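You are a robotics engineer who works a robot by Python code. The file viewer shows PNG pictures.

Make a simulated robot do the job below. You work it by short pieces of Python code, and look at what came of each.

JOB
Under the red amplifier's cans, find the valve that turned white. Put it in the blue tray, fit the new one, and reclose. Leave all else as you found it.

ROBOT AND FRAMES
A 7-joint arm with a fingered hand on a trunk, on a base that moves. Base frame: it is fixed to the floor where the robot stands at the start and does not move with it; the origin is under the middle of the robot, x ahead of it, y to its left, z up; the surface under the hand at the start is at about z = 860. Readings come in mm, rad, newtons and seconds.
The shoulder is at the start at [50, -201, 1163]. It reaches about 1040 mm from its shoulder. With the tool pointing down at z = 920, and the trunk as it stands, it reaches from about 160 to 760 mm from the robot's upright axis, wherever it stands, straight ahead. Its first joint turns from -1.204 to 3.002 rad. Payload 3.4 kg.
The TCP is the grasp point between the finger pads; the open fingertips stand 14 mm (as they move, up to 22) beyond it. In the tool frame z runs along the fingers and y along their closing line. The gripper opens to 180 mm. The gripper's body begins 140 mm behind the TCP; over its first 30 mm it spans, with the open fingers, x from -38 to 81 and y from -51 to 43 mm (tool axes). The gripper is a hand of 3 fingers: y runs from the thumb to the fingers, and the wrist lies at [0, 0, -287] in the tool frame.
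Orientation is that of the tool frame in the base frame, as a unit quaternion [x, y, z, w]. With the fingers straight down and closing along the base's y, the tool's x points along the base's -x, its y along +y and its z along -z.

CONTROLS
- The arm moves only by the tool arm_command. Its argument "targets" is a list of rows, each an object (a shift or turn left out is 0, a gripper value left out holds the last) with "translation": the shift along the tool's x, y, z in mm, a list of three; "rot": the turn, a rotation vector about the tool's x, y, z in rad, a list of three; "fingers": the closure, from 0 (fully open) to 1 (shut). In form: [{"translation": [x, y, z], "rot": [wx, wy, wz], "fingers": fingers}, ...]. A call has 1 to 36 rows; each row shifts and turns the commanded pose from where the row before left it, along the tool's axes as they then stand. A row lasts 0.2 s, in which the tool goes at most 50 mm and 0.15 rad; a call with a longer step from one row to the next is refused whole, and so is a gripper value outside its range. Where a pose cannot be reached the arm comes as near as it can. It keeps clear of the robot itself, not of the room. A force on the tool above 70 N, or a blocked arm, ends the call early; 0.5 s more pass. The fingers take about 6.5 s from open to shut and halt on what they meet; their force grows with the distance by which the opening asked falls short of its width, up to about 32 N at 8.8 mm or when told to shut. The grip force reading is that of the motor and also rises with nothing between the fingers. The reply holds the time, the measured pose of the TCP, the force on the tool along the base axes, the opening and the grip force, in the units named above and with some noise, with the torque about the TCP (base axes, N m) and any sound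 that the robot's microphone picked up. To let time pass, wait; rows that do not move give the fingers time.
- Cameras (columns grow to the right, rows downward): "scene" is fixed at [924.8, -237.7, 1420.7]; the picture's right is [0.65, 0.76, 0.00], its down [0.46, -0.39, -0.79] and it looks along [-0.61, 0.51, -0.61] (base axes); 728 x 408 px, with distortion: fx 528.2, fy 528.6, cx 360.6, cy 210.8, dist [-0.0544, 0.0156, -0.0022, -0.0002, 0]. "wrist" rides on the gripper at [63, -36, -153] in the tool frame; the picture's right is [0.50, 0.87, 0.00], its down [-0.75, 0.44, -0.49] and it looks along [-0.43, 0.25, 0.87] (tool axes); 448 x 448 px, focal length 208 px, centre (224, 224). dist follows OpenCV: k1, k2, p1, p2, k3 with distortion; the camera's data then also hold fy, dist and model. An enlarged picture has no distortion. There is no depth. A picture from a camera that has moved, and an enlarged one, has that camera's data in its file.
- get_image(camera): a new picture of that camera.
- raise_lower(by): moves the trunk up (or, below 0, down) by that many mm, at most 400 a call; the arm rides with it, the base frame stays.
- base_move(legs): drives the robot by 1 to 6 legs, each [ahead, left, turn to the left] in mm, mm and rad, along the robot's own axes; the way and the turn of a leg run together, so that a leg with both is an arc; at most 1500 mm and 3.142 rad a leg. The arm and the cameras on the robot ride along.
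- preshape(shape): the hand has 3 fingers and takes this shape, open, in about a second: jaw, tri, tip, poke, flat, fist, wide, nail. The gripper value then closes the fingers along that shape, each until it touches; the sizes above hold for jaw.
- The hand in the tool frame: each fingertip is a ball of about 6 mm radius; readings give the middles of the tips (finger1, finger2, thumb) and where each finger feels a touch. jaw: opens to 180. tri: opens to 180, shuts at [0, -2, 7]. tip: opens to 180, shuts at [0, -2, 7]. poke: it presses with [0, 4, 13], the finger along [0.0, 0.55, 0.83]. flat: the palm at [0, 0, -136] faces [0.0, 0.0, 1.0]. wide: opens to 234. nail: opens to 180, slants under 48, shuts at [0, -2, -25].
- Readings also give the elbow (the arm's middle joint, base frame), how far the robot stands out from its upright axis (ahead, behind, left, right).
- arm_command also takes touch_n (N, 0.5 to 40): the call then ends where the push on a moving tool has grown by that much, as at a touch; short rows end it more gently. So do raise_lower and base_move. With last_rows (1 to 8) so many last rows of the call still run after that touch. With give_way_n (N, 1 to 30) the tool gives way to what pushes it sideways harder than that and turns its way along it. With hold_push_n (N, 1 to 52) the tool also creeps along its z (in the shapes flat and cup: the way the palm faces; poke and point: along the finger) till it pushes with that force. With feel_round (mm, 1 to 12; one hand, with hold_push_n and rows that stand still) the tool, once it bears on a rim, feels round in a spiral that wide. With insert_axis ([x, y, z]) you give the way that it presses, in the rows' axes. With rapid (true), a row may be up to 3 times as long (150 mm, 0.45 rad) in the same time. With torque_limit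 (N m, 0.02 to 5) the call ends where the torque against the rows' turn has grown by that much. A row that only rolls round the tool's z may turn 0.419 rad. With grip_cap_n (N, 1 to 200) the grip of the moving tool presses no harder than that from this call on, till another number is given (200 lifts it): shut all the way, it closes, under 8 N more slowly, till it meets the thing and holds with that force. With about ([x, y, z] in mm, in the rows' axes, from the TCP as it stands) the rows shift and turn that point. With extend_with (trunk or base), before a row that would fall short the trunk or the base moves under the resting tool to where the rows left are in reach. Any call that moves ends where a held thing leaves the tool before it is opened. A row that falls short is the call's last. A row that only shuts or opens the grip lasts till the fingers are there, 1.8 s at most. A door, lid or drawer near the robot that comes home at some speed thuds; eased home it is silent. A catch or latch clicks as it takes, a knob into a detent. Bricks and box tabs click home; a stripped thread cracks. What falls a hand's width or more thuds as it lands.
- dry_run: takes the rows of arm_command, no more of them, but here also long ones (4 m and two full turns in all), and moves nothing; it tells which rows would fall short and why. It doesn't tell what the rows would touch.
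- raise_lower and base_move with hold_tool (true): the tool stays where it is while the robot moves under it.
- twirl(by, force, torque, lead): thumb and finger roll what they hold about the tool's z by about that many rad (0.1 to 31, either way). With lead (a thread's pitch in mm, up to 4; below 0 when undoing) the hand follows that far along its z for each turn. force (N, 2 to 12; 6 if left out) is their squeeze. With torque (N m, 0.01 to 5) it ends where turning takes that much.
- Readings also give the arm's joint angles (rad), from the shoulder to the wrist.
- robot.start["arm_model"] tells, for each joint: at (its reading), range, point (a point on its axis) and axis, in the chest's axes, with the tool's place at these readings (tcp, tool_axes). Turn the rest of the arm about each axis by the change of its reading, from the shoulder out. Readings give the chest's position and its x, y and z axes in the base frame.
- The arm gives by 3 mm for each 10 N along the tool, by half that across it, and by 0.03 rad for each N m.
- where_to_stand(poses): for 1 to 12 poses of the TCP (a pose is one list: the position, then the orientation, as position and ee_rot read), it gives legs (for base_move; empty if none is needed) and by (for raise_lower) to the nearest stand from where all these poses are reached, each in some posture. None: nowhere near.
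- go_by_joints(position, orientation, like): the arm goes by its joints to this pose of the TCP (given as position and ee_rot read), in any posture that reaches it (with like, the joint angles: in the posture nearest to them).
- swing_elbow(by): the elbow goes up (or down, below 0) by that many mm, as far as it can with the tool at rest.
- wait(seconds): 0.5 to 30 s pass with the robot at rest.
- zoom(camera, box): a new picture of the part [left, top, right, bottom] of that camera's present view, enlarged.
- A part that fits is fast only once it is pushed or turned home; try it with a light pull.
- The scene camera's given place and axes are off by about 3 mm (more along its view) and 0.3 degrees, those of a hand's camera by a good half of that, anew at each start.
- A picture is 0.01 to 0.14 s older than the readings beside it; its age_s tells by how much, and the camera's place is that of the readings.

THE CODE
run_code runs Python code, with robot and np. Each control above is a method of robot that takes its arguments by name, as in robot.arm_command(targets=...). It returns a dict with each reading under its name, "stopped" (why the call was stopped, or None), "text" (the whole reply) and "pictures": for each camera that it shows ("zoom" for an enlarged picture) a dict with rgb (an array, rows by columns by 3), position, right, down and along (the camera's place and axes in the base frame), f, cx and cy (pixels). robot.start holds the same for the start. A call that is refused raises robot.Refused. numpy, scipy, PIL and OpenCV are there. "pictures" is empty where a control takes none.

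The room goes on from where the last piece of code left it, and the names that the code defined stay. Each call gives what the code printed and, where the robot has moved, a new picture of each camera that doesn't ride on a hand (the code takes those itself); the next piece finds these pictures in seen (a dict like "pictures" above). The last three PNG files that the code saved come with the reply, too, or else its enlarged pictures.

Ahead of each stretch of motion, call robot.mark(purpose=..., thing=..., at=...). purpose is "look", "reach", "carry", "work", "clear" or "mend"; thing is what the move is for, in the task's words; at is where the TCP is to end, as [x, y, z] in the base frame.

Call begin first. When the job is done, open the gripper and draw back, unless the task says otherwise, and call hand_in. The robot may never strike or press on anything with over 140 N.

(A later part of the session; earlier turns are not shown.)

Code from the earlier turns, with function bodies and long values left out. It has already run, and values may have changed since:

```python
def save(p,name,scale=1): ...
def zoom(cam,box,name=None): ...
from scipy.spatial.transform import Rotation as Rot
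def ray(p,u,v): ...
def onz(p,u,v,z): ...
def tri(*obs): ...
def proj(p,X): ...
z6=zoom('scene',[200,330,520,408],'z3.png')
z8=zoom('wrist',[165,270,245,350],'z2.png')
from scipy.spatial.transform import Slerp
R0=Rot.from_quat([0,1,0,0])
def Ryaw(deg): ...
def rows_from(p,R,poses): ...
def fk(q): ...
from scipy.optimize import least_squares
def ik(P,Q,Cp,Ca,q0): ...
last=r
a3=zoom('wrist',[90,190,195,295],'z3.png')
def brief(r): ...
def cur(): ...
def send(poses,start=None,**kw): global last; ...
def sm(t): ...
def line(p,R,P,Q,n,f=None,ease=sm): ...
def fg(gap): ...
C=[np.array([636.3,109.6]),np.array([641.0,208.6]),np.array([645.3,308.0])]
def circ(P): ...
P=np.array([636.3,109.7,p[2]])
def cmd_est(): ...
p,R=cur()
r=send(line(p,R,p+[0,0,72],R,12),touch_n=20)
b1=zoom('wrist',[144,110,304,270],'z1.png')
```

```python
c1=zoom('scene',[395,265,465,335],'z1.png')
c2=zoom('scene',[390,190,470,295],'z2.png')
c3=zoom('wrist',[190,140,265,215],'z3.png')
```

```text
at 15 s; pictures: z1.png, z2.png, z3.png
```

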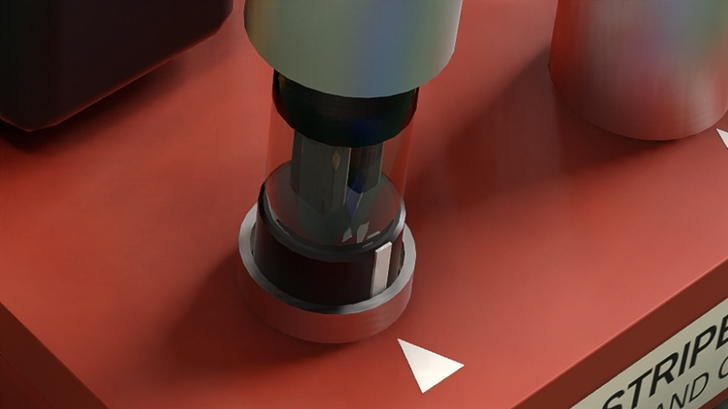

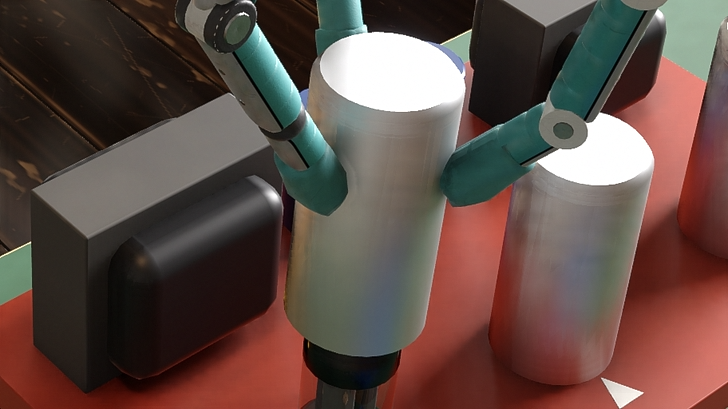

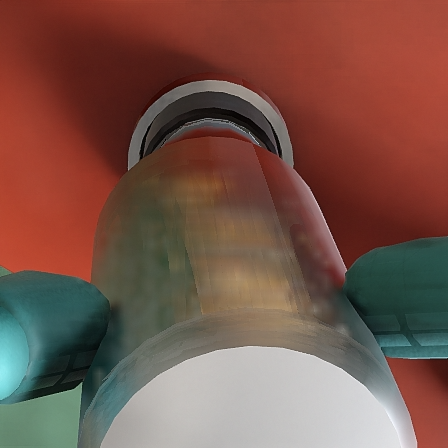

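```python
def fitc(obs,x0,fix={}):
    idx=[i for i in range(4) if i not in fix]
    def full(v):
        x=np.array(x0,float);x[idx]=v
        for i,a in fix.items(): x[i]=a
        return x
    def res(v):
        x=full(v);return [np.linalg.norm(onz(p,u,w,x[2])[:2]-x[:2])-x[3] for p,pts in obs for u,w in pts]
    s=least_squares(res,np.array(x0,float)[idx]);return full(s.x),round(float(np.abs(s.fun).max()),2)
print('collar top',fitc([(c1,[(238,243),(251,277),(283,302),(330,315),(380,306),(408,282),(416,255),(250,210)]),(c3,[(128,165),(137,125),(165,94),(210,80),(255,92),(283,122),(294,160)])],[636,110,930,19]))
print('collar bot',fitc([(c1,[(240,290),(270,325),(327,343),(380,333),(408,303)])],[636,110,920,19],{2:920}))
print('can rim',fitc([(c1,[(246,35),(270,66),(310,88),(360,97),(410,91),(445,68)]),(c3,[(108,200),(130,170),(165,145),(210,136),(255,145),(300,175)])],[636,110,995,21],{3:21}))
print('can top',fitc([(c2,[(320,66),(385,32),(459,77),(395,111)]),(b1,[(172,308),(245,246),(323,310),(247,374)])],[636,110,1080,19]))
print('valve base top',fitc([(c1,[(258,203),(275,238),(330,260),(385,245),(406,215)])],[636,110,943,15],{1:109.6}))
for z in (940,943,946): print(z,onz(c1,384,246,z))
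```

```text
collar top (array([635.28, 110.35, 927.8 ,  18.6 ]), 1.3)
collar bot (array([635.47, 109.2 , 920.  ,  18.91]), 0.15)
can rim (array([635.5 , 110.36, 993.92,  21.  ]), 1.41)
can top (array([ 634.7 ,  114.96, 1080.24,   18.93]), 1.29)
valve base top (array([634.9 , 109.6 , 941.38,  15.59]), 0.3)
940 [649.46 110.62 940.  ]
943 [651.18 108.44 943.  ]
946 [652.89 106.27 946.  ]
at 15 s; pictures: none, as the robot has not moved
```

```python
def align(p,R,bot,top,bot_goal,yaw=0):
    a=np.array(top,float)-bot;a/=np.linalg.norm(a)
    ax=np.cross(a,[0,0,1]);D=Rot.from_rotvec(ax/max(1e-9,np.linalg.norm(ax))*np.arccos(a[2]))
    D=Rot.from_euler('z',yaw,degrees=True)*D
    return np.array(bot_goal,float)+D.apply(p-np.array(bot)),D*R
robot.mark(purpose='carry',thing='first can',at=[637,105,986])
p,R=cur()
P,Q=align(p,R,np.array([635.5,110.36,993.9]),[634.7,114.96,1080.2],[635.3,110.35,932]);print(P)
r=send(line(p,R,P,Q,10),touch_n=5)
c1=zoom('scene',[390,235,470,340],'z1.png')
b1=zoom('wrist',[164,140,294,270],'z2.png')
```

```text
[636.92 105.35 998.32]
{'time_s': 18.7, 'position': [636.9, 104.6, 997.4], 'ee_rot': [0.001, 1.0, 0.028, -0.004], 'contact_force': [-0.6, -0.3, 0.0], 'torque': [-0.01, 0.01, 0.03], 'finger_gap': 38.4, 'grip_force': 24.6, 'fingertips': [[23.7, 15.1, 6.6], [-19.5, 13.4, 7.5], [-0.1, -20.1, 5.9]], 'stopped': None} {'touch': [[21.2, 13.2, 6.9], [-16.8, 11.7, 7.1], [0.5, -17.0, 6.6]], 'joint angles': [1.888, 0.681, -1.545, 1.709, -1.351, 1.656, 2.616], "joints allow a turn about the tool's z of": [0.349, -5.585]}
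at 19 s; pictures: scene, z1.png, z2.png
```

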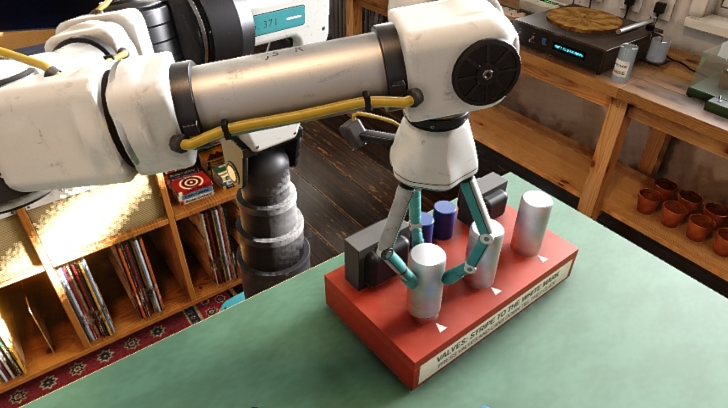

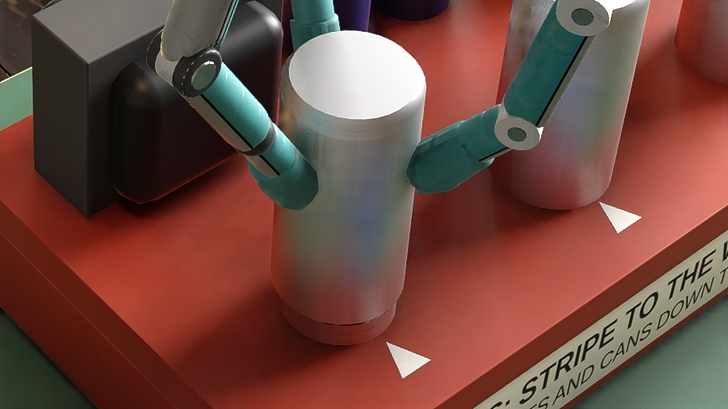

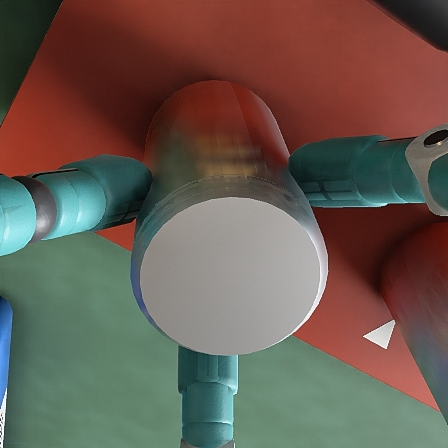

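```python
print('can rim',fitc([(c1,[(274,285),(295,312),(338,324),(380,316),(402,293)]),(b1,[(152,125),(175,93),(215,80),(255,90),(278,118)])],[636,110,931,21],{3:21,2:931}))
print('can top',fitc([(c1,[(289,72),(353,30),(421,78),(357,120)]),(b1,[(140,274),(229,197),(321,276),(231,355)])],[636,110,1018,19]))
robot.mark(purpose='work',thing='first can',at=[637,105,985])
p,R=cur()
r=send(line(p,R,p+[0,0,-18],R,12,ease=lambda t:t),touch_n=14)
c1=zoom('scene',[390,240,470,340],'z1.png')
```

```text
can rim (array([634.35, 109.5 , 931.  ,  21.  ]), 0.79)
can top (array([ 634.47,  107.2 , 1018.42,   19.23]), 0.49)
{'time_s': 21.3, 'position': [637.8, 105.6, 984.8], 'ee_rot': [0.001, 1.0, 0.028, -0.003], 'contact_force': [0.9, -0.5, 11.4], 'torque': [-0.03, 0.04, 0.04], 'finger_gap': 38.4, 'grip_force': 24.7, 'fingertips': [[23.7, 15.1, 6.6], [-20.0, 13.1, 6.3], [-0.9, -19.7, 5.6]], 'stopped': None} {'touch': [[21.1, 14.0, 5.2], [-16.9, 12.1, 6.4], [0.7, -16.8, 6.3]], 'joint angles': [1.869, 0.681, -1.552, 1.712, -1.368, 1.637, 2.615], "joints allow a turn about the tool's z of": [0.349, -5.585], 'heard': 'snap'}
at 21 s; pictures: scene, z1.png
```

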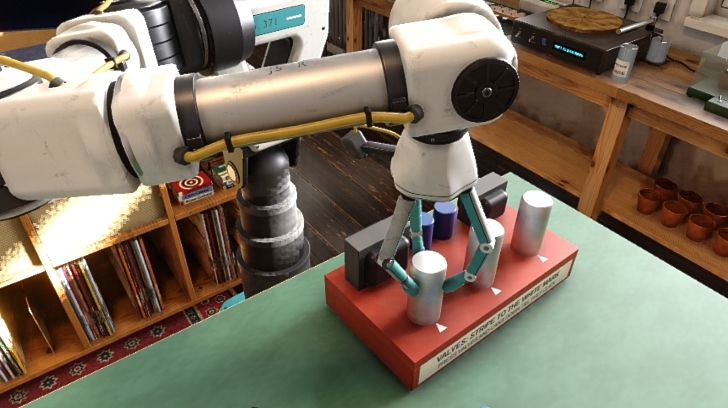

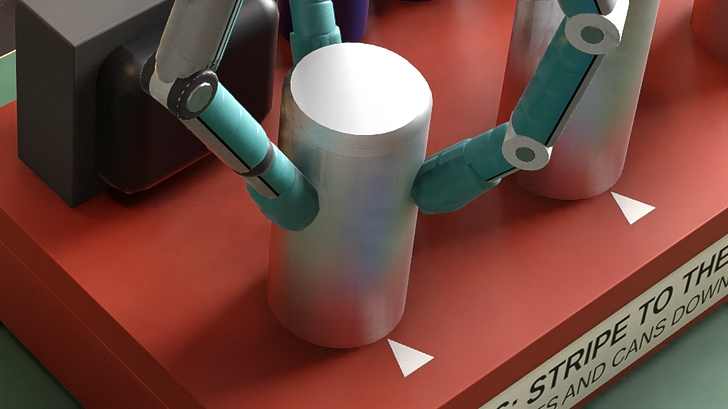

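```python
from scipy.interpolate import interp1d
def path(p,R,pts,Q,f=None,speed=28,rad=25,nmin=4,turn=(0.15,0.85)):
    # polyline with rounded corners, eased in time; speed in mm per row at the peak
    pts=[np.array(p,float)]+[np.array(x,float) for x in pts];D=[pts[0]]
    for i in range(1,len(pts)-1):
        a,b,c=pts[i-1:i+2];la=np.linalg.norm(b-a);lc=np.linalg.norm(c-b)
        ra=min(rad,la*(0.9 if i==1 else .5));rc=min(rad,lc*(0.9 if i==len(pts)-2 else .5))
        A=b+(a-b)/la*ra;Cc=b+(c-b)/lc*rc
        D+=[(1-t)**2*A+2*t*(1-t)*b+t*t*Cc for t in np.linspace(0,1,12)]
    D.append(pts[-1]);D=np.array(D);s=np.r_[0,np.cumsum(np.linalg.norm(np.diff(D,axis=0),axis=1)+1e-9)]
    ang=(R.inv()*Q).magnitude()
    n=max(nmin,int(np.ceil(1.5*s[-1]/speed)),int(np.ceil(ang/0.14/(turn[1]-turn[0]))));F=interp1d(s/s[-1],D,axis=0)
    sl=Slerp([0,1],Rot.concatenate([R,Q]))
    return [(F(min(1,sm(i/n))),sl(float(np.clip((i/n-turn[0])/(turn[1]-turn[0]),0,1))),f(i/n) if callable(f) else f) for i in range(1,n+1)]
robot.mark(purpose='clear',thing='first can',at=[636,109,1040])
p,R=cur()
r=send([(p,R,fg(64))])
robot.mark(purpose='reach',thing='middle can',at=[641,209,988])
p,R=cur()
r=send(path(p,R,[[636.3,109,1045],[*C[1],1045],[*C[1],987.5]],R0,rad=22))
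b1=zoom('wrist',[144,110,304,270],'z1.png')
c1=zoom('scene',[390,200,525,340],'z2.png')
print(cmd_est())
```

```text
{'time_s': 23.6, 'position': [638.1, 105.9, 986.1], 'ee_rot': [0.001, 1.0, 0.028, -0.005], 'contact_force': [0.1, -0.2, 0.7], 'torque': [0.0, 0.03, 0.01], 'finger_gap': 64.9, 'grip_force': 0.1, 'fingertips': [[34.6, 19.0, 6.1], [-32.5, 20.0, 7.5], [-0.5, -38.1, 7.0]], 'stopped': None} {'mean force': [-0.1, 0.5, 0.13], 'joint angles': [1.871, 0.681, -1.552, 1.71, -1.367, 1.642, 2.616], "joints allow a turn about the tool's z of": [0.349, -5.585]}
{'time_s': 26.2, 'position': [641.0, 205.9, 979.3], 'ee_rot': [-0.001, 1.0, 0.0, 0.0], 'contact_force': [0.3, -0.5, 0.1], 'torque': [0.02, -0.01, 0.01], 'finger_gap': 64.9, 'grip_force': 0.1, 'fingertips': [[34.6, 19.0, 6.1], [-32.5, 20.0, 7.5], [0.0, -38.8, 7.0]], 'stopped': None} {'joint angles': [1.88, 0.401, -1.569, 1.58, -1.386, 1.642, 2.751], "joints allow a turn about the tool's z of": [0.349, -5.585]}
[[640.64 207.47 979.5 ]
 [640.54 207.54 981.1 ]
 [640.12 207.2  980.6 ]]
at 26 s; pictures: scene, z1.png, z2.png
```

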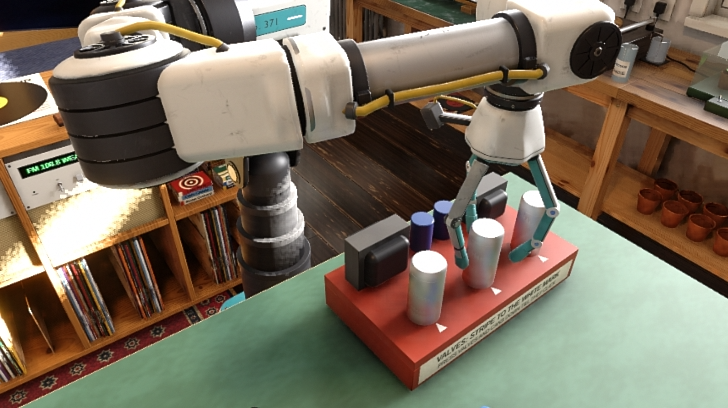

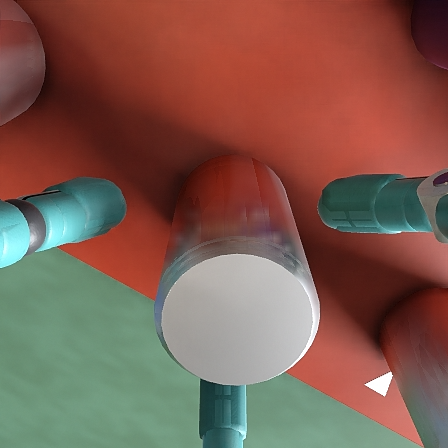

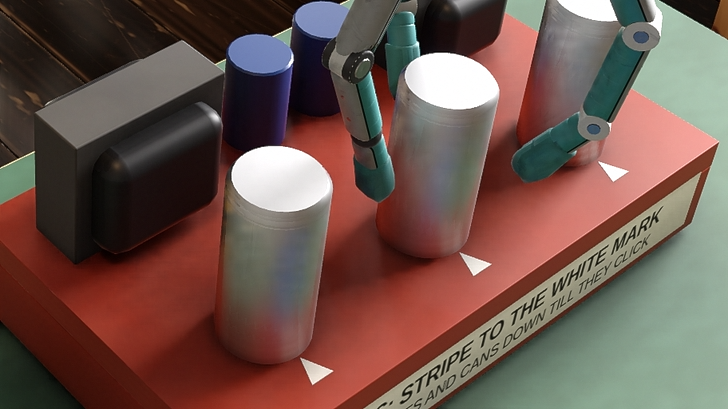

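```python
c,rr=circ([onz(b1,u,v,1007.1) for u,v in ((160,318),(237,254),(314,320),(237,385))]);print(c,rr)
def cmd(): return cmd_est().mean(0),cur()[1]
p,R=cmd()
P=np.array([641.0,209.0,p[2]])
r=send(line(p,R,P,R,2,fg(50))+[(P,R,1.0),(P,R,1.0)],start=(p,R),grip_cap_n=14)
G2=cur()[0].copy()
if len(r.get('touch',[]))==3 and r['finger_gap']>34:
    robot.mark(purpose='work',thing='middle can',at=[641,209,1052])
    r=send(line(P,R,P+[0,0,72],R,12),start=(P,R),touch_n=20)
b1=zoom('wrist',[144,110,304,270],'z1.png')
c1=zoom('scene',[445,160,535,305],'z2.png')
c2=zoom('scene',[448,230,518,300],'z3.png')
```

```text
[641.8  210.62] 19.224379063759386
{'time_s': 28.6, 'position': [642.1, 210.4, 981.7], 'ee_rot': [-0.001, 1.0, 0.001, 0.001], 'contact_force': [0.5, 0.2, 1.0], 'torque': [0.0, -0.03, 0.0], 'finger_gap': 37.7, 'grip_force': 9.8, 'fingertips': [[25.7, 15.5, 7.1], [-20.6, 11.8, 7.3], [-0.8, -20.9, 5.5]], 'stopped': None} {'mean force': [-0.12, -0.12, 0.81], 'touch': [[21.5, 13.8, 7.4], [-17.3, 11.0, 6.8], [0.9, -18.8, 5.8]], 'joint angles': [1.881, 0.396, -1.569, 1.573, -1.386, 1.642, 2.751], "joints allow a turn about the tool's z of": [0.698, -5.585], 'heard': 'pop'}
{'time_s': 32.5, 'position': [640.2, 210.3, 1053.3], 'ee_rot': [-0.001, 1.0, 0.001, 0.0], 'contact_force': [0.4, 0.7, 0.5], 'torque': [0.0, 0.0, -0.02], 'finger_gap': 36.9, 'grip_force': 10.3, 'fingertips': [[25.7, 15.5, 7.1], [-19.3, 12.4, 6.9], [-0.4, -21.2, 7.2]], 'stopped': None} {'touch': [[20.5, 13.8, 7.5], [-16.7, 11.6, 7.4], [0.6, -16.5, 6.7]], 'joint angles': [1.97, 0.375, -1.513, 1.508, -1.309, 1.742, 2.73], "joints allow a turn about the tool's z of": [0.349, -5.585]}
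at 32 s; pictures: scene, z1.png, z2.png, z3.png
```

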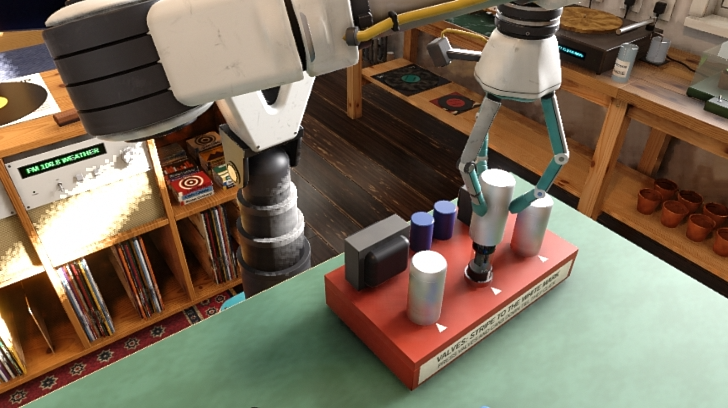

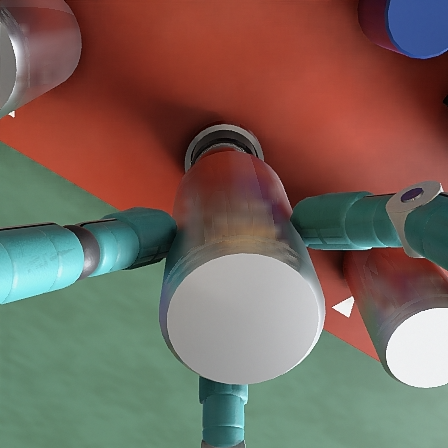

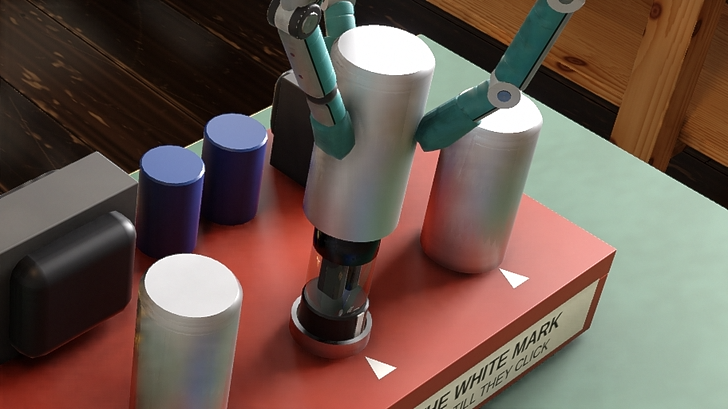

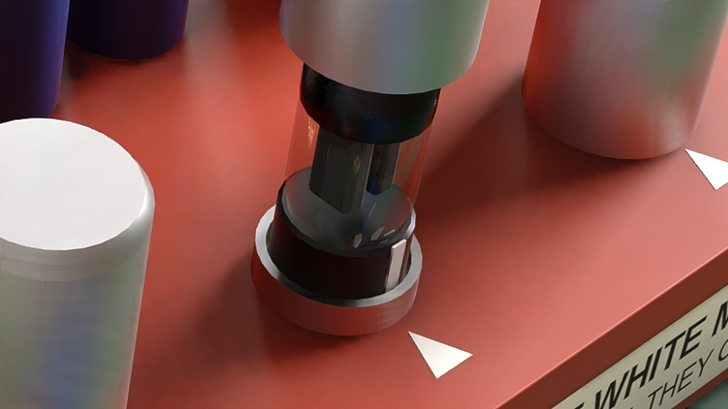

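```python
ct=fitc([(c2,[(255,243),(268,272),(300,295),(345,306),(390,298),(415,278),(421,255),(268,212)]),(b1,[(184,165),(193,139),(223,123),(252,136),(264,160)])],[641,209,928,19]);print('collar top',ct)
cb=fitc([(c2,[(252,272),(275,311),(335,335),(385,328),(414,300)])],[641,209,920,19],{2:920});print('collar bot',cb)
rim=fitc([(c2,[(280,28),(302,62),(340,83),(390,94),(438,88),(468,68)]),(b1,[(180,190),(195,162),(226,150),(258,158),(279,183)])],[641,209,995,21],{3:21});print('can rim',rim)
top=fitc([(c1,[(338,44),(380,25),(435,59),(392,76)]),(b1,[(167,317),(242,253),(321,318),(244,384)])],[641,209,1080,19]);print('can top',top)
```

```text
collar top (array([639.81, 208.92, 929.2 ,  18.55]), 0.49)
collar bot (array([639.92, 208.98, 920.  ,  18.63]), 0.12)
can rim (array([638.5 , 211.  , 992.43,  21.  ]), 1.23)
can top (array([ 638.49,  214.07, 1078.04,   19.23]), 0.71)
at 32 s; pictures: none, as the robot has not moved
```

```python
robot.mark(purpose='work',thing='middle can',at=[641,206,980])
p,R=cur();pc,_=cmd();print(p,pc)
P,Q=align(p,R,rim[0][:3],top[0][:3],[639.9,209.2,934]);print(P)
poses=line(pc,R,P,Q,10)+line(P,Q,P+[0,0,-20],Q,14,ease=lambda t:t)
r=send(poses,start=(pc,R),touch_n=10)
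c1=zoom('scene',[445,205,525,305],'z1.png')
```

```text
[ 640.2  210.3 1053.3] [ 640.8   209.29 1052.4 ]
[641.61 206.32 994.8 ]
{'time_s': 38.3, 'position': [642.0, 205.8, 980.1], 'ee_rot': [0.001, 1.0, 0.015, 0.001], 'contact_force': [3.5, 1.0, 7.9], 'torque': [-0.04, 0.03, -0.04], 'finger_gap': 37.2, 'grip_force': 13.8, 'fingertips': [[23.7, 16.2, 6.5], [-19.3, 12.4, 6.9], [0.5, -20.2, 5.8]], 'stopped': None} {'touch': [[21.0, 15.3, 7.2], [-16.9, 12.4, 7.1], [1.2, -16.8, 6.9]], 'joint angles': [1.878, 0.424, -1.571, 1.593, -1.381, 1.614, 2.745], "joints allow a turn about the tool's z of": [0.349, -5.585], 'heard': 'snap'}
at 38 s; pictures: scene, z1.png
```

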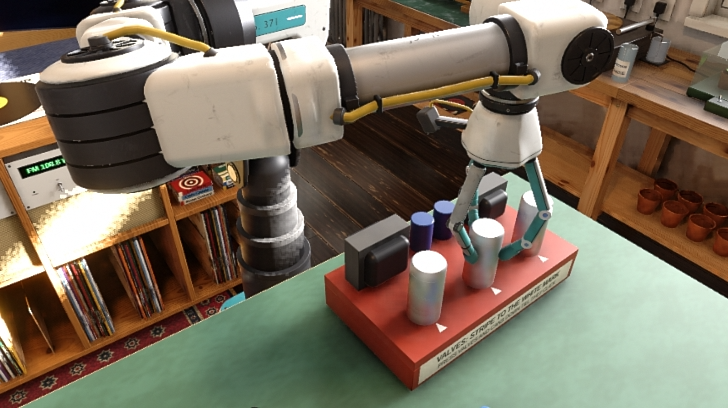

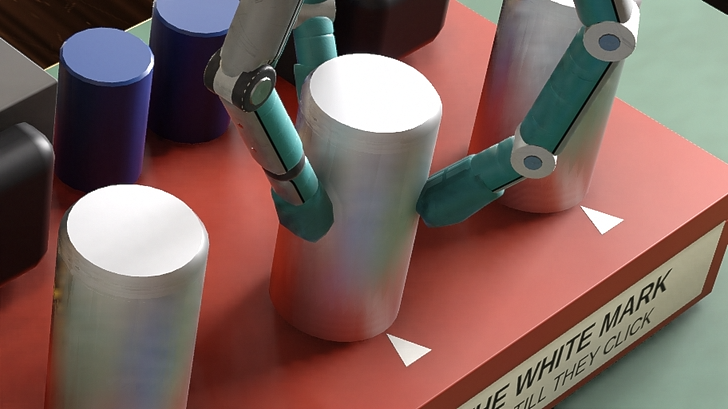

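```python
robot.mark(purpose='clear',thing='middle can',at=[641,208,1040])
p,R=cur()
r=send([(p,R,fg(64))])
robot.mark(purpose='reach',thing='third can',at=[645,308,981])
p,R=cmd();print(p)
P3=np.array([645.0,308.6,981])
r=send(path(p,R,[[641,208,1042],[*P3[:2],1042],P3],R0,rad=22),start=(p,R))
b1=zoom('wrist',[144,110,304,270],'z1.png')
c1=zoom('scene',[440,165,575,305],'z2.png')
print(cmd()[0])
```

```text
{'time_s': 40.5, 'position': [641.3, 206.2, 980.2], 'ee_rot': [0.0, 1.0, 0.014, 0.0], 'contact_force': [-0.5, 0.8, -0.8], 'torque': [0.02, 0.03, 0.01], 'finger_gap': 64.6, 'grip_force': 0.0, 'fingertips': [[33.8, 20.1, 6.5], [-32.9, 19.5, 7.2], [-0.4, -37.3, 7.2]], 'stopped': None} {'mean force': [0.45, 0.05, 0.68], 'joint angles': [1.878, 0.424, -1.571, 1.593, -1.379, 1.616, 2.744], "joints allow a turn about the tool's z of": [0.349, -5.585]}
[641.3  204.84 975.21]
{'time_s': 43.3, 'position': [644.7, 309.6, 980.4], 'ee_rot': [-0.001, 1.0, 0.001, 0.002], 'contact_force': [-0.1, 0.5, 0.7], 'torque': [-0.02, 0.01, -0.03], 'finger_gap': 64.3, 'grip_force': 0.1, 'fingertips': [[34.2, 19.1, 7.2], [-32.9, 19.5, 7.2], [-0.4, -37.3, 7.2]], 'stopped': None} {'joint angles': [1.892, 0.147, -1.585, 1.374, -1.372, 1.62, 2.796], "joints allow a turn about the tool's z of": [0.175, -5.76]}
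[644.74 308.75 981.73]
at 43 s; pictures: scene, z1.png, z2.png
```

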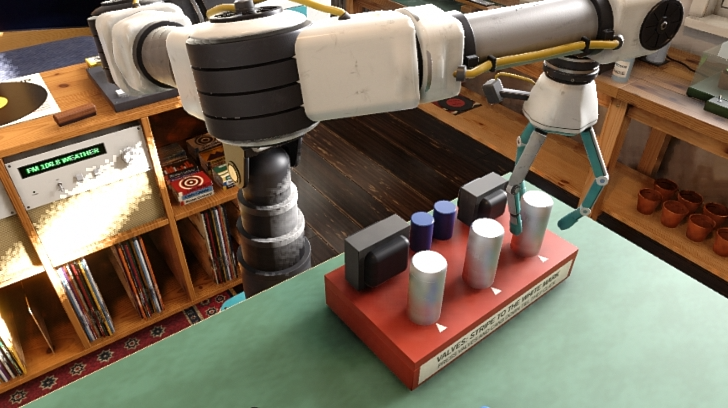

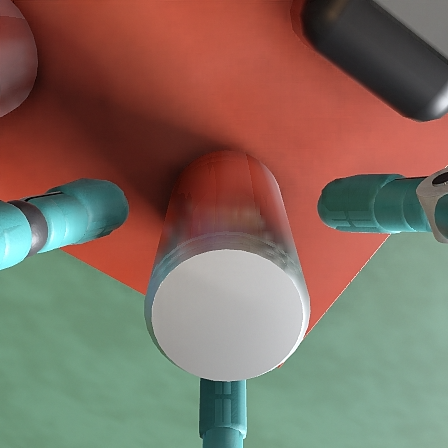

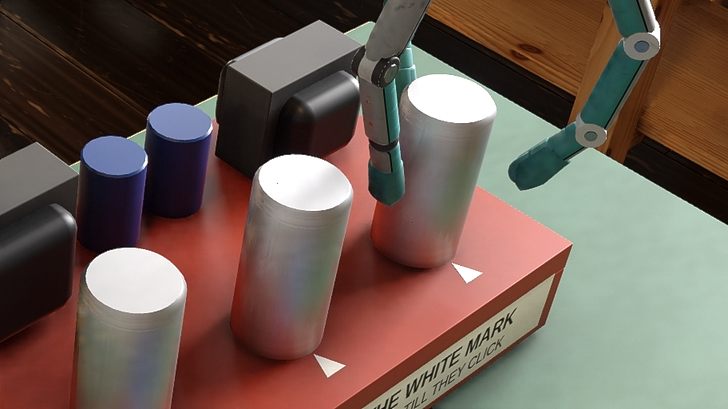

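```python
print(circ([onz(b1,u,v,1007.1) for u,v in ((151,315),(227,249),(303,315),(227,381))]))
p,R=cur()
r=send([(p,R,1.0),(p,R,1.0)],grip_cap_n=12)
G3=cur()[0].copy()
if len(r.get('touch',[]))==3 and r['finger_gap']>34:
    robot.mark(purpose='work',thing='third can',at=[645,309,1073])
    r=send(line(p,R,p+[0,0,92],R,14),start=(p,R),touch_n=20)
b1=zoom('wrist',[144,110,304,270],'z1.png')
c1=zoom('scene',[490,115,590,275],'z2.png')
c2=zoom('scene',[495,195,565,265],'z3.png')
```

```text
(array([644.04, 309.01]), np.float64(18.987583729212428))
{'time_s': 45.0, 'position': [644.6, 309.6, 980.1], 'ee_rot': [-0.001, 1.0, 0.002, 0.002], 'contact_force': [0.7, -0.5, -0.2], 'torque': [0.03, 0.06, 0.0], 'finger_gap': 39.3, 'grip_force': 8.1, 'fingertips': [[22.5, 12.9, 7.1], [-21.5, 12.0, 6.8], [-0.7, -23.8, 7.0]], 'stopped': None} {'mean force': [-0.1, 0.08, 0.09], 'touch': [[19.7, 11.9, 7.0], [-17.9, 11.2, 7.9], [1.0, -21.5, 6.3]], 'joint angles': [1.892, 0.147, -1.585, 1.374, -1.372, 1.62, 2.796], "joints allow a turn about the tool's z of": [0.175, -5.76]}
{'time_s': 49.6, 'position': [644.6, 309.3, 1073.8], 'ee_rot': [-0.001, 1.0, 0.002, 0.002], 'contact_force': [0.0, 0.0, -0.5], 'torque': [0.03, -0.02, 0.02], 'finger_gap': 39.8, 'grip_force': 8.7, 'fingertips': [[23.3, 13.9, 7.5], [-21.1, 12.5, 6.7], [0.3, -24.1, 6.3]], 'stopped': None} {'touch': [[18.8, 11.8, 6.2], [-16.8, 11.0, 6.4], [1.1, -19.6, 5.9]], 'joint angles': [2.011, 0.122, -1.513, 1.272, -1.285, 1.745, 2.752], "joints allow a turn about the tool's z of": [0.349, -5.76], 'heard': 'pop'}
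at 50 s; pictures: scene, z1.png, z2.png, z3.png
```

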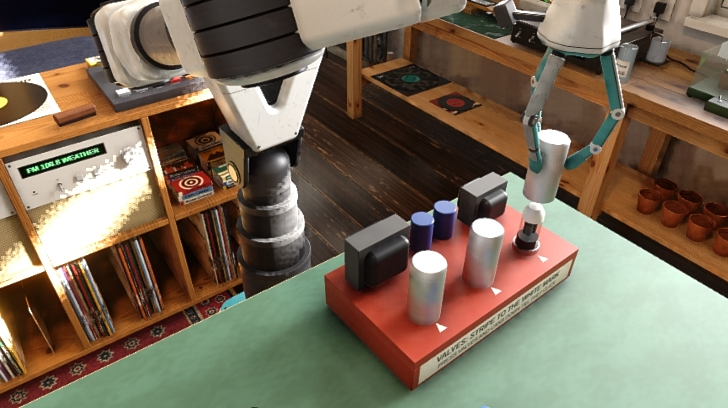

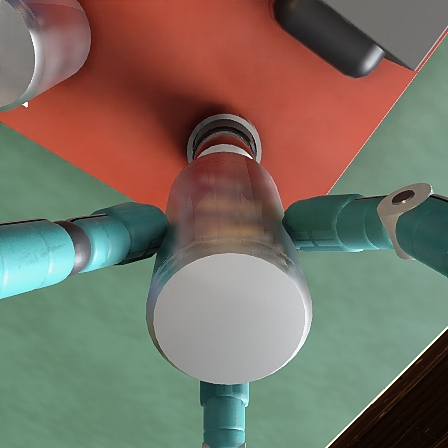

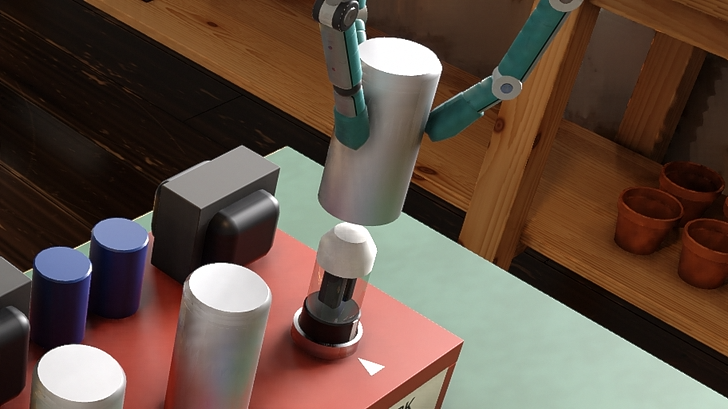

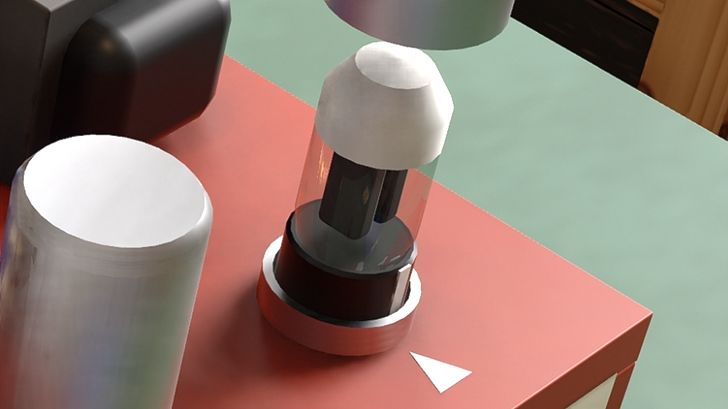

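```python
old_c2=c2
ct3=fitc([(c2,[(262,265),(273,293),(305,316),(350,327),(392,321),(415,305),(421,285),(275,241)]),(b1,[(187,152),(196,127),(223,114),(251,126),(262,152)])],[645,308,928,19]);print('collar top',ct3)
cb3=fitc([(c2,[(257,297),(278,332),(340,355),(385,350),(412,325)])],[645,308,920,19],{2:920});print('collar bot',cb3)
rim=fitc([(c1,[(319,200),(335,216),(365,226),(390,223),(401,212)]),(b1,[(176,182),(193,160),(223,151),(252,158),(272,180)])],[645,308,1013,21],{3:21});print('can rim',rim)
top=fitc([(c1,[(358,52),(395,38),(441,63),(405,76)]),(b1,[(153,318),(229,253),(307,318),(230,385)])],[645,308,1100,19]);print('can top',top)
print('valve top',fitc([(c2,[(355,60),(390,42),(435,72),(400,89)])],[644.3,308.6,997,8],{0:644.3}))
print('getter low edge',fitc([(c2,[(315,128),(335,155),(385,170),(425,164),(440,148)])],[644.3,308.6,975,14],{0:644.3}))
print('base top',fitc([(c2,[(286,228),(305,260),(355,277),(395,270),(416,245)])],[644.3,308.6,941,15],{0:644.3}))
print('shoulder',onz(c2,322,88,984),onz(c2,454,108,984))
```

```text
collar top (array([643.98, 309.86, 928.14,  18.49]), 1.56)
collar bot (array([644.16, 308.58, 920.  ,  18.7 ]), 0.3)
can rim (array([ 644.64,  310.44, 1013.17,   21.  ]), 0.86)
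can top (array([ 644.82,  312.1 , 1099.28,   19.18]), 0.76)
valve top (array([644.3 , 308.51, 994.06,   9.06]), 0.09)
getter low edge (array([644.3 , 308.02, 974.5 ,  14.43]), 0.3)
base top (array([644.3 , 307.44, 942.86,  15.25]), 0.51)
shoulder [631.9  300.77 984.  ] [656.41 317.89 984.  ]
at 50 s; pictures: none, as the robot has not moved
```

```python
robot.mark(purpose='carry',thing='third can',at=[768,318,925])
p,R=cur();pc,_=cmd()
P,Q=align(p,R,rim[0][:3],top[0][:3],[768,320,874]);print(P)
r=send(path(pc,R,[[P[0],P[1],1070],P],Q,rad=70,speed=32),start=(pc,R))
r=send(line(P,Q,P+[0,0,-16],Q,10,ease=lambda t:t),start=(P,Q),touch_n=2.5)
print(r['text'])
c1=zoom('scene',[500,190,680,360],'z1.png')
```

```text
[767.83 317.69 934.6 ]
{'time_s': 53.1, 'position': [768.5, 317.5, 934.8], 'ee_rot': [0.0, 1.0, 0.011, 0.002], 'contact_force': [-0.4, -0.6, -0.7], 'torque': [-0.01, -0.03, 0.0], 'finger_gap': 39.8, 'grip_force': 8.4, 'fingertips': [[23.3, 13.9, 7.5], [-21.1, 12.5, 6.7], [0.3, -24.1, 6.3]], 'stopped': None} {'touch': [[19.2, 11.9, 6.8], [-17.8, 11.1, 7.3], [0.2, -20.5, 5.9]], 'joint angles': [1.808, 0.005, -1.639, 0.878, -1.419, 1.574, 2.435], "joints allow a turn about the tool's z of": [0.524, -5.411]}
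{'time_s': 55.3, 'position': [768.3, 318.2, 920.0], 'ee_rot': [0.0, 1.0, 0.011, 0.002], 'contact_force': [0.3, -1.7, 2.2], 'torque': [-0.03, 0.0, 0.01], 'finger_gap': 39.7, 'grip_force': 8.3, 'fingertips': [[22.2, 13.3, 8.1], [-21.1, 12.5, 6.7], [0.5, -24.4, 5.8]], 'stopped': None} {'touch': [[19.4, 12.0, 6.3], [-18.4, 10.3, 6.8], [0.9, -20.7, 7.5]], 'joint angles': [1.787, 0.007, -1.648, 0.885, -1.429, 1.555, 2.44], "joints allow a turn about the tool's z of": [0.524, -5.411]}
time_s: 55.3
position: [768.3, 318.2, 920.0]
ee_rot: [0.0, 1.0, 0.011, 0.002]
contact_force: [0.3, -1.7, 2.2]
torque: [-0.03, 0.0, 0.01]
finger_gap: 39.7
grip_force: 8.3
shape: jaw
fingertips: [[22.2, 13.3, 8.1], [-21.1, 12.5, 6.7], [0.5, -24.4, 5.8]]
touch: [[19.4, 12.0, 6.3], [-18.4, 10.3, 6.8], [0.9, -20.7, 7.5]]
joint angles: [1.787, 0.007, -1.648, 0.885, -1.429, 1.555, 2.44]
elbow: [547.5, 13.6, 1203.8]
joints allow a turn about the tool's z of: [0.524, -5.411]
trunk travel left (down, up): [-270.0, 273.0]
robot x, y, heading: [116.7, 184.3, -0.003]
stands out: [746.0, 290.0, 263.0, 258.0]
chest position: [161.7, 189.9, 1164.0]
chest axes: [[0.9937, -0.0034, -0.1119], [0.0028, 1.0, -0.0058], [0.1119, 0.0054, 0.9937]]
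at 55 s; pictures: scene, z1.png
```

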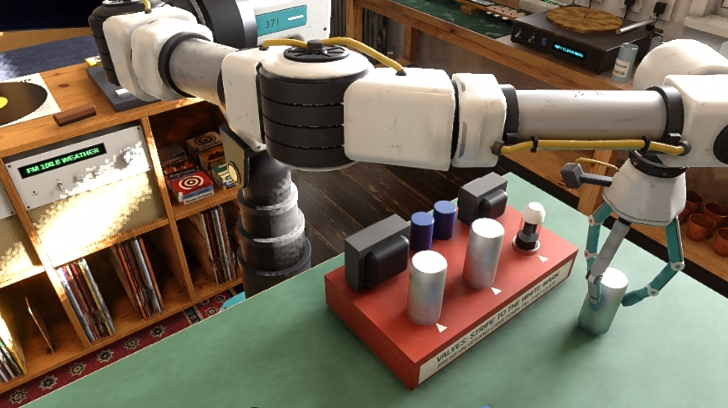

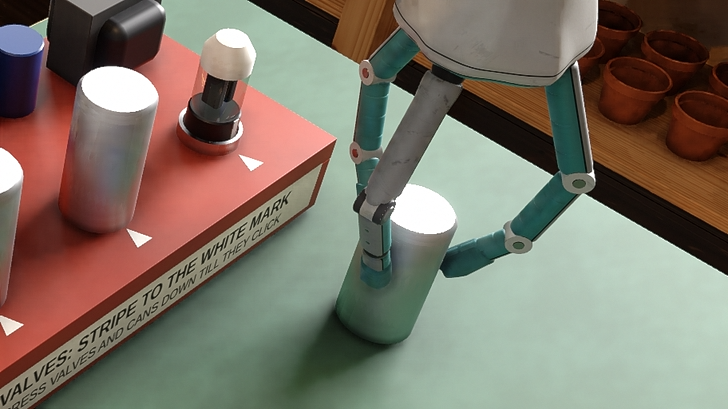

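```python
print(fitc([(c1,[(336,312),(352,332),(385,344),(405,338)])],[768,320,860,21],{3:21,2:860}))
r=robot.wait(seconds=0.5);last=r;brief(r)
F=r.get('mean force',r['contact_force'])
if F[2]>0.5:
    CanP,CanQ=cur()
    robot.mark(purpose='clear',thing='third can',at=[768,319,1000])
    p,R=cur()
    r=send([(p,R,fg(62))])
    k1=zoom('wrist',[144,110,304,270],'z3.png')
    robot.mark(purpose='reach',thing='white valve',at=[644,309,978])
    p,R=cmd();print(p)
    V=np.array([644.3,308.6,978])
    r=send(path(p,R,[[768,319.5,1032],[*V[:2],1032],V],R0,rad=30,speed=32,f=lambda t:fg(62) if t<0.4 else fg(48)),start=(p,R))
    b1=zoom('wrist',[144,110,304,270],'z1.png')
    c1=zoom('scene',[490,180,680,350],'z2.png')
```

```text
(array([767.39, 316.32, 860.  ,  21.  ]), 0.24)
{'time_s': 55.8, 'position': [768.3, 318.0, 919.8], 'ee_rot': [0.0, 1.0, 0.011, 0.002], 'contact_force': [0.7, -0.4, 2.2], 'torque': [-0.04, 0.0, 0.03], 'finger_gap': 40.1, 'grip_force': 12.5, 'fingertips': [[22.2, 13.3, 8.1], [-21.1, 12.5, 6.7], [-0.4, -23.8, 6.5]], 'stopped': None} {'mean force': [0.77, -0.38, 2.33], 'touch': [[18.1, 12.9, 7.3], [-18.0, 10.4, 7.1], [0.8, -20.9, 6.8]], 'joint angles': [1.787, 0.007, -1.648, 0.883, -1.429, 1.553, 2.44]}
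{'time_s': 57.2, 'position': [766.8, 318.1, 918.5], 'ee_rot': [0.0, 1.0, 0.011, 0.003], 'contact_force': [0.1, -0.6, -0.1], 'torque': [0.01, 0.0, 0.0], 'finger_gap': 61.7, 'grip_force': 0.0, 'fingertips': [[31.5, 17.6, 6.8], [-32.5, 17.4, 6.8], [0.0, -37.3, 6.8]], 'stopped': None} {'mean force': [0.38, 0.08, 1.13], 'joint angles': [1.785, 0.007, -1.648, 0.885, -1.429, 1.553, 2.442], "joints allow a turn about the tool's z of": [0.524, -5.411]}
[767.29 318.42 918.15]
{'time_s': 60.2, 'position': [643.2, 307.4, 979.7], 'ee_rot': [-0.003, 1.0, 0.0, 0.0], 'contact_force': [0.1, 0.1, -0.5], 'torque': [-0.04, 0.02, -0.04], 'finger_gap': 46.5, 'grip_force': 0.0, 'fingertips': [[25.5, 14.9, 8.0], [-25.9, 15.4, 8.0], [0.5, -29.9, 8.2]], 'stopped': None} {'joint angles': [1.887, 0.152, -1.581, 1.379, -1.374, 1.623, 2.798], "joints allow a turn about the tool's z of": [0.175, -5.76]}
at 60 s; pictures: scene, z3.png, z1.png, z2.png
```

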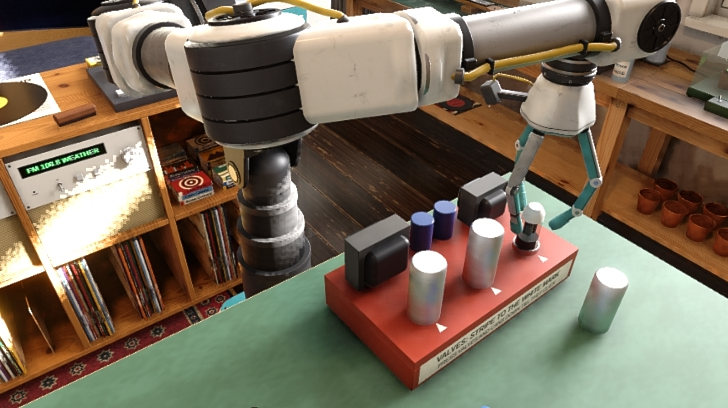

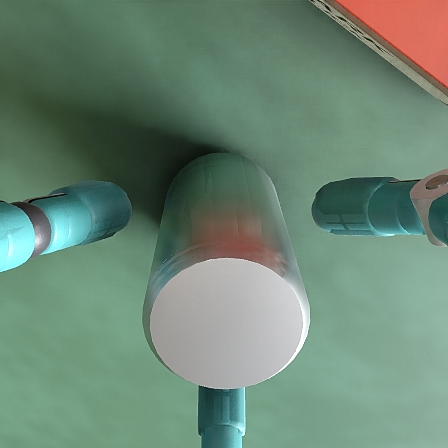

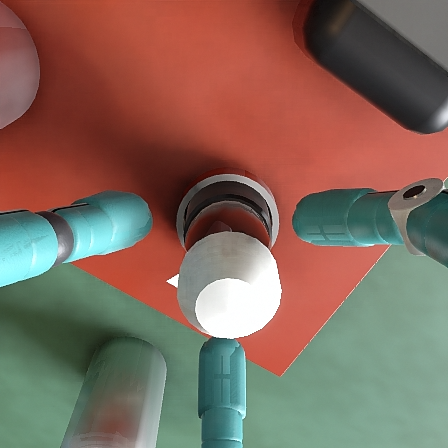

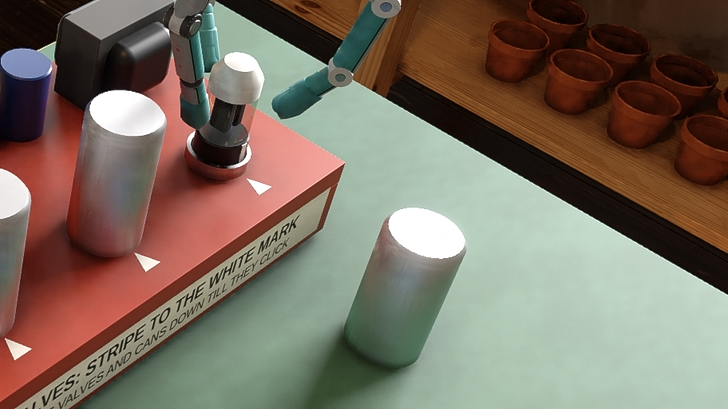

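```python
print('valve top',circ([onz(b1,u,v,994) for u,v in ((195,308),(229,278),(263,308),(229,338))]))
print('collar',circ([onz(b1,u,v,928.5) for u,v in ((176,220),(227,174),(279,220),(190,189),(264,188))]))
CanTop=fitc([(c1,[(388,226),(415,207),(466,241),(437,258)]),(k1,[(150,322),(226,258),(303,323),(226,389)])],[768,318,947,19]);print(CanTop)
ref_w=b1;ref_pose=cur()
p,R=cmd();print(p)
P=np.array([644.6,309.2,p[2]])
r=send([(P,R,fg(38)),(P,R,1.0),(P,R,1.0)],start=(p,R),grip_cap_n=12)
GV=cur()[0].copy()
v1=zoom('scene',[495,195,565,265],'z3.png')
if len(r.get('touch',[]))==3 and r['finger_gap']>20:
    robot.mark(purpose='work',thing='white valve',at=[645,309,1020])
    r=send(line(P,R,P+[0,0,42],R,12),start=(P,R),touch_n=20)
b1=zoom('wrist',[164,140,284,260],'z1.png')
c1=zoom('scene',[495,170,575,265],'z2.png')
```

```text
valve top (array([643.79, 310.1 ]), np.float64(9.175841487110457))
collar (array([644.27, 310.21]), np.float64(18.983643080325766))
(array([767.31, 318.62, 945.1 ,  19.3 ]), 0.4)
[644.63 307.4  978.47]
{'time_s': 62.1, 'position': [644.0, 309.6, 978.6], 'ee_rot': [-0.003, 1.0, 0.001, 0.0], 'contact_force': [-0.1, 0.4, 0.2], 'torque': [0.05, 0.02, 0.06], 'finger_gap': 26.6, 'grip_force': 8.2, 'fingertips': [[15.8, 8.7, 7.0], [-16.3, 8.7, 6.7], [0.1, -16.8, 6.2]], 'stopped': None} {'mean force': [-0.03, 0.53, -0.4], 'touch': [[13.2, 6.7, 7.2], [-12.9, 8.3, 6.7], [0.3, -12.6, 5.7]], 'joint angles': [1.887, 0.147, -1.581, 1.375, -1.374, 1.623, 2.798], "joints allow a turn about the tool's z of": [0.175, -5.76]}
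{'time_s': 64.9, 'position': [644.1, 308.2, 1019.7], 'ee_rot': [-0.003, 1.0, 0.0, 0.0], 'contact_force': [0.2, -0.2, -0.2], 'torque': [0.02, -0.02, 0.02], 'finger_gap': 26.0, 'grip_force': 11.9, 'fingertips': [[15.8, 8.7, 7.0], [-15.6, 10.6, 7.2], [0.1, -16.8, 6.2]], 'stopped': None} {'touch': [[13.1, 8.1, 6.6], [-13.2, 8.3, 6.9], [0.3, -13.5, 5.5]], 'joint angles': [1.939, 0.138, -1.548, 1.333, -1.333, 1.679, 2.779], "joints allow a turn about the tool's z of": [0.175, -5.76], 'heard': 'pop'}
at 65 s; pictures: scene, z3.png, z1.png, z2.png
```

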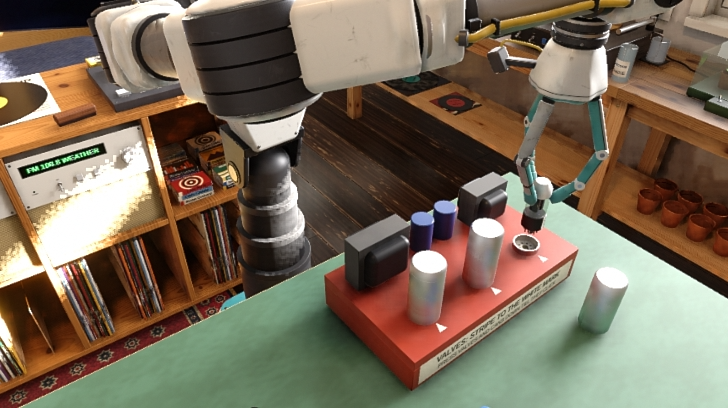

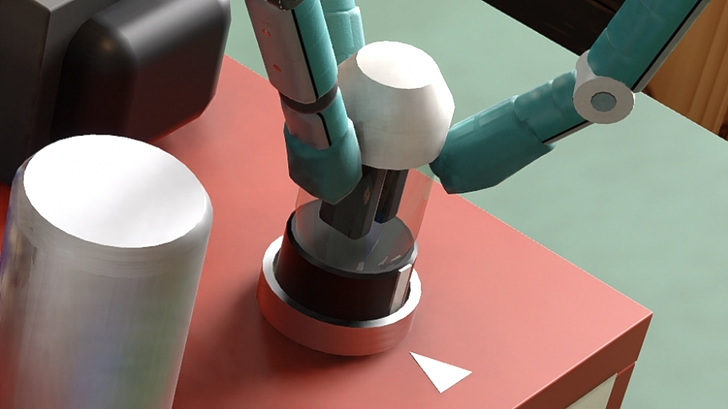

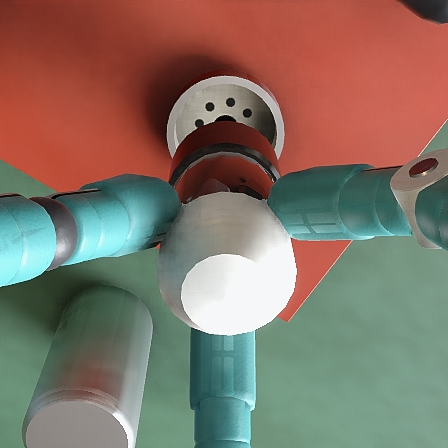

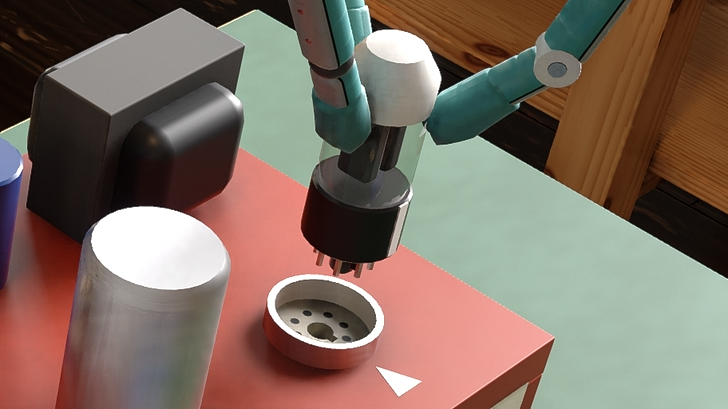

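```python
s1=zoom('scene',[505,208,560,260],'z1.png');print(s1['f'])
old_lift=c1;old_lift_pose=cur();old_lift_w=b1
for nm,a,b in (('near right',(86,130),(74,86)),('far right',(55,372),(99,376))):
    print(nm,tri((z8,*a),(a3,*b)))
print('near left',tri((z6,640,368),(a3,348,128)))
for z in (905,): print([onz(a3,u,v,z) for u,v in ((68,78),(355,124),(332,409),(95,379))])
print([onz(a3,u,v,863) for u,v in ((131,333),(329,357))])
s2=zoom('wrist',[0,200,200,400],'z2.png')
```

```text
4116.4
near right (array([798.44, -19.39, 895.64]), [0.37, 0.37])
far right (array([940.16,  29.5 , 897.52]), [0.5, 0.5])
near left (array([762.46,  77.16, 895.53]), [1.58, 1.58])
[array([789.87, -19.54, 905.  ]), array([754.85,  79.91, 905.  ]), array([898.53, 129.36, 905.  ]), array([934.65,  29.27, 905.  ])]
[array([945.45,  30.32, 863.  ]), array([910.91, 122.07, 863.  ])]
at 65 s; pictures: z1.png, z2.png
```

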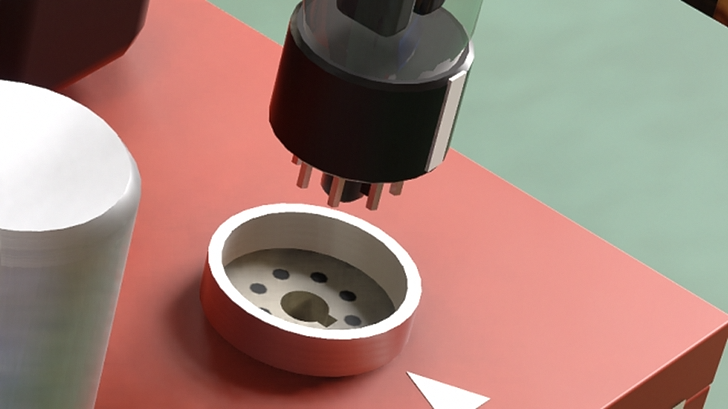

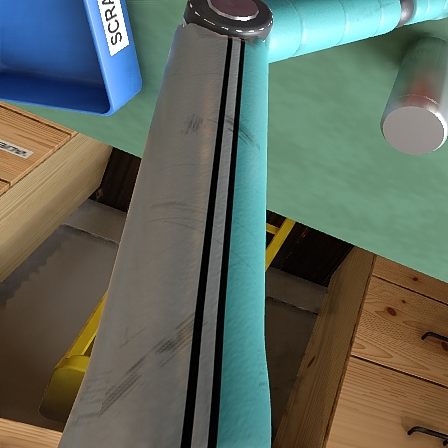

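```python
vt=fitc([(old_lift,[(366,43),(392,29),(427,53),(400,63)]),(old_lift_w,[(180,294),(224,254),(269,294),(224,334)])],[644,309,1035,9]);print('top',vt)
vb=fitc([(s1,[(270,120),(285,147),(320,170),(370,182),(410,178)]),(old_lift_w,[(172,160),(187,134),(224,121),(260,132),(277,158)])],[644,309,960,15.5]);print('base bottom',vb)
vb=fitc([(s1,[(270,120),(285,147),(320,170),(370,182),(410,178)])],[644,309,960,15.5],{0:644.3});print('base bottom',vb)
for z in (945,947,949,951): print('spigot',z,onz(s1,342,188,z))
for z in (916,917,918,920): print('hole',z,onz(s1,304,306,z),onz(s1,331,324,z),onz(s1,281,274,z),onz(old_lift_w,231,102,z))
def oncyl(p,u,v,c,r):
    o,d=ray(p,u,v);e=o[:2]-np.array(c[:2]);a=d[:2]@d[:2];b=2*e@d[:2];cc=e@e-r*r;D=b*b-4*a*cc
    if D<0: return None
    X=o+d*(-b-np.sqrt(D))/(2*a);return round(float(np.degrees(np.arctan2(X[1]-c[1],X[0]-c[0]))),1),round(float(X[2]),1)
print(oncyl(s1,435,166,vb[0],vb[0][3]+.3),oncyl(s1,459,75,vb[0],vb[0][3]+.3))
p,R=cur()
print(robot.dry_run(targets=rows_from(p,R,[([720,240,1050],R0,None),([842,50,1030],R0,None),([842,50,930],R0,None)]))['text'])
```

```text
top (array([ 645.43,  309.8 , 1035.67,    9.12]), 0.55)
base bottom (array([645.17, 309.83, 962.45,  15.06]), 0.61)
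base bottom (array([644.3 , 310.88, 961.34,  14.99]), 0.02)
spigot 945 [642.85 313.9  945.  ]
spigot 947 [644.04 311.58 947.  ]
spigot 949 [645.23 309.26 949.  ]
spigot 951 [646.41 306.94 951.  ]
hole 916 [641.53 313.52 916.  ] [647.75 313.14 916.  ] [633.33 317.76 916.  ] [637.27 307.73 916.  ]
hole 917 [642.09 312.43 917.  ] [648.3  312.05 917.  ] [633.91 316.66 917.  ] [637.06 307.59 917.  ]
hole 918 [642.66 311.33 918.  ] [648.85 310.96 918.  ] [634.48 315.56 918.  ] [636.84 307.46 918.  ]
hole 920 [643.78 309.15 920.  ] [649.95 308.78 920.  ] [635.64 313.36 920.  ] [636.41 307.19 920.  ]
(5.5, 961.5) (4.3, 981.9)
every row is in reach
fingertips at the last pose, as now bent (base frame): [[826.0, 60.0, 923.0], [858.0, 61.0, 923.0], [842.0, 34.0, 924.0]]
at 65 s; pictures: scene
```

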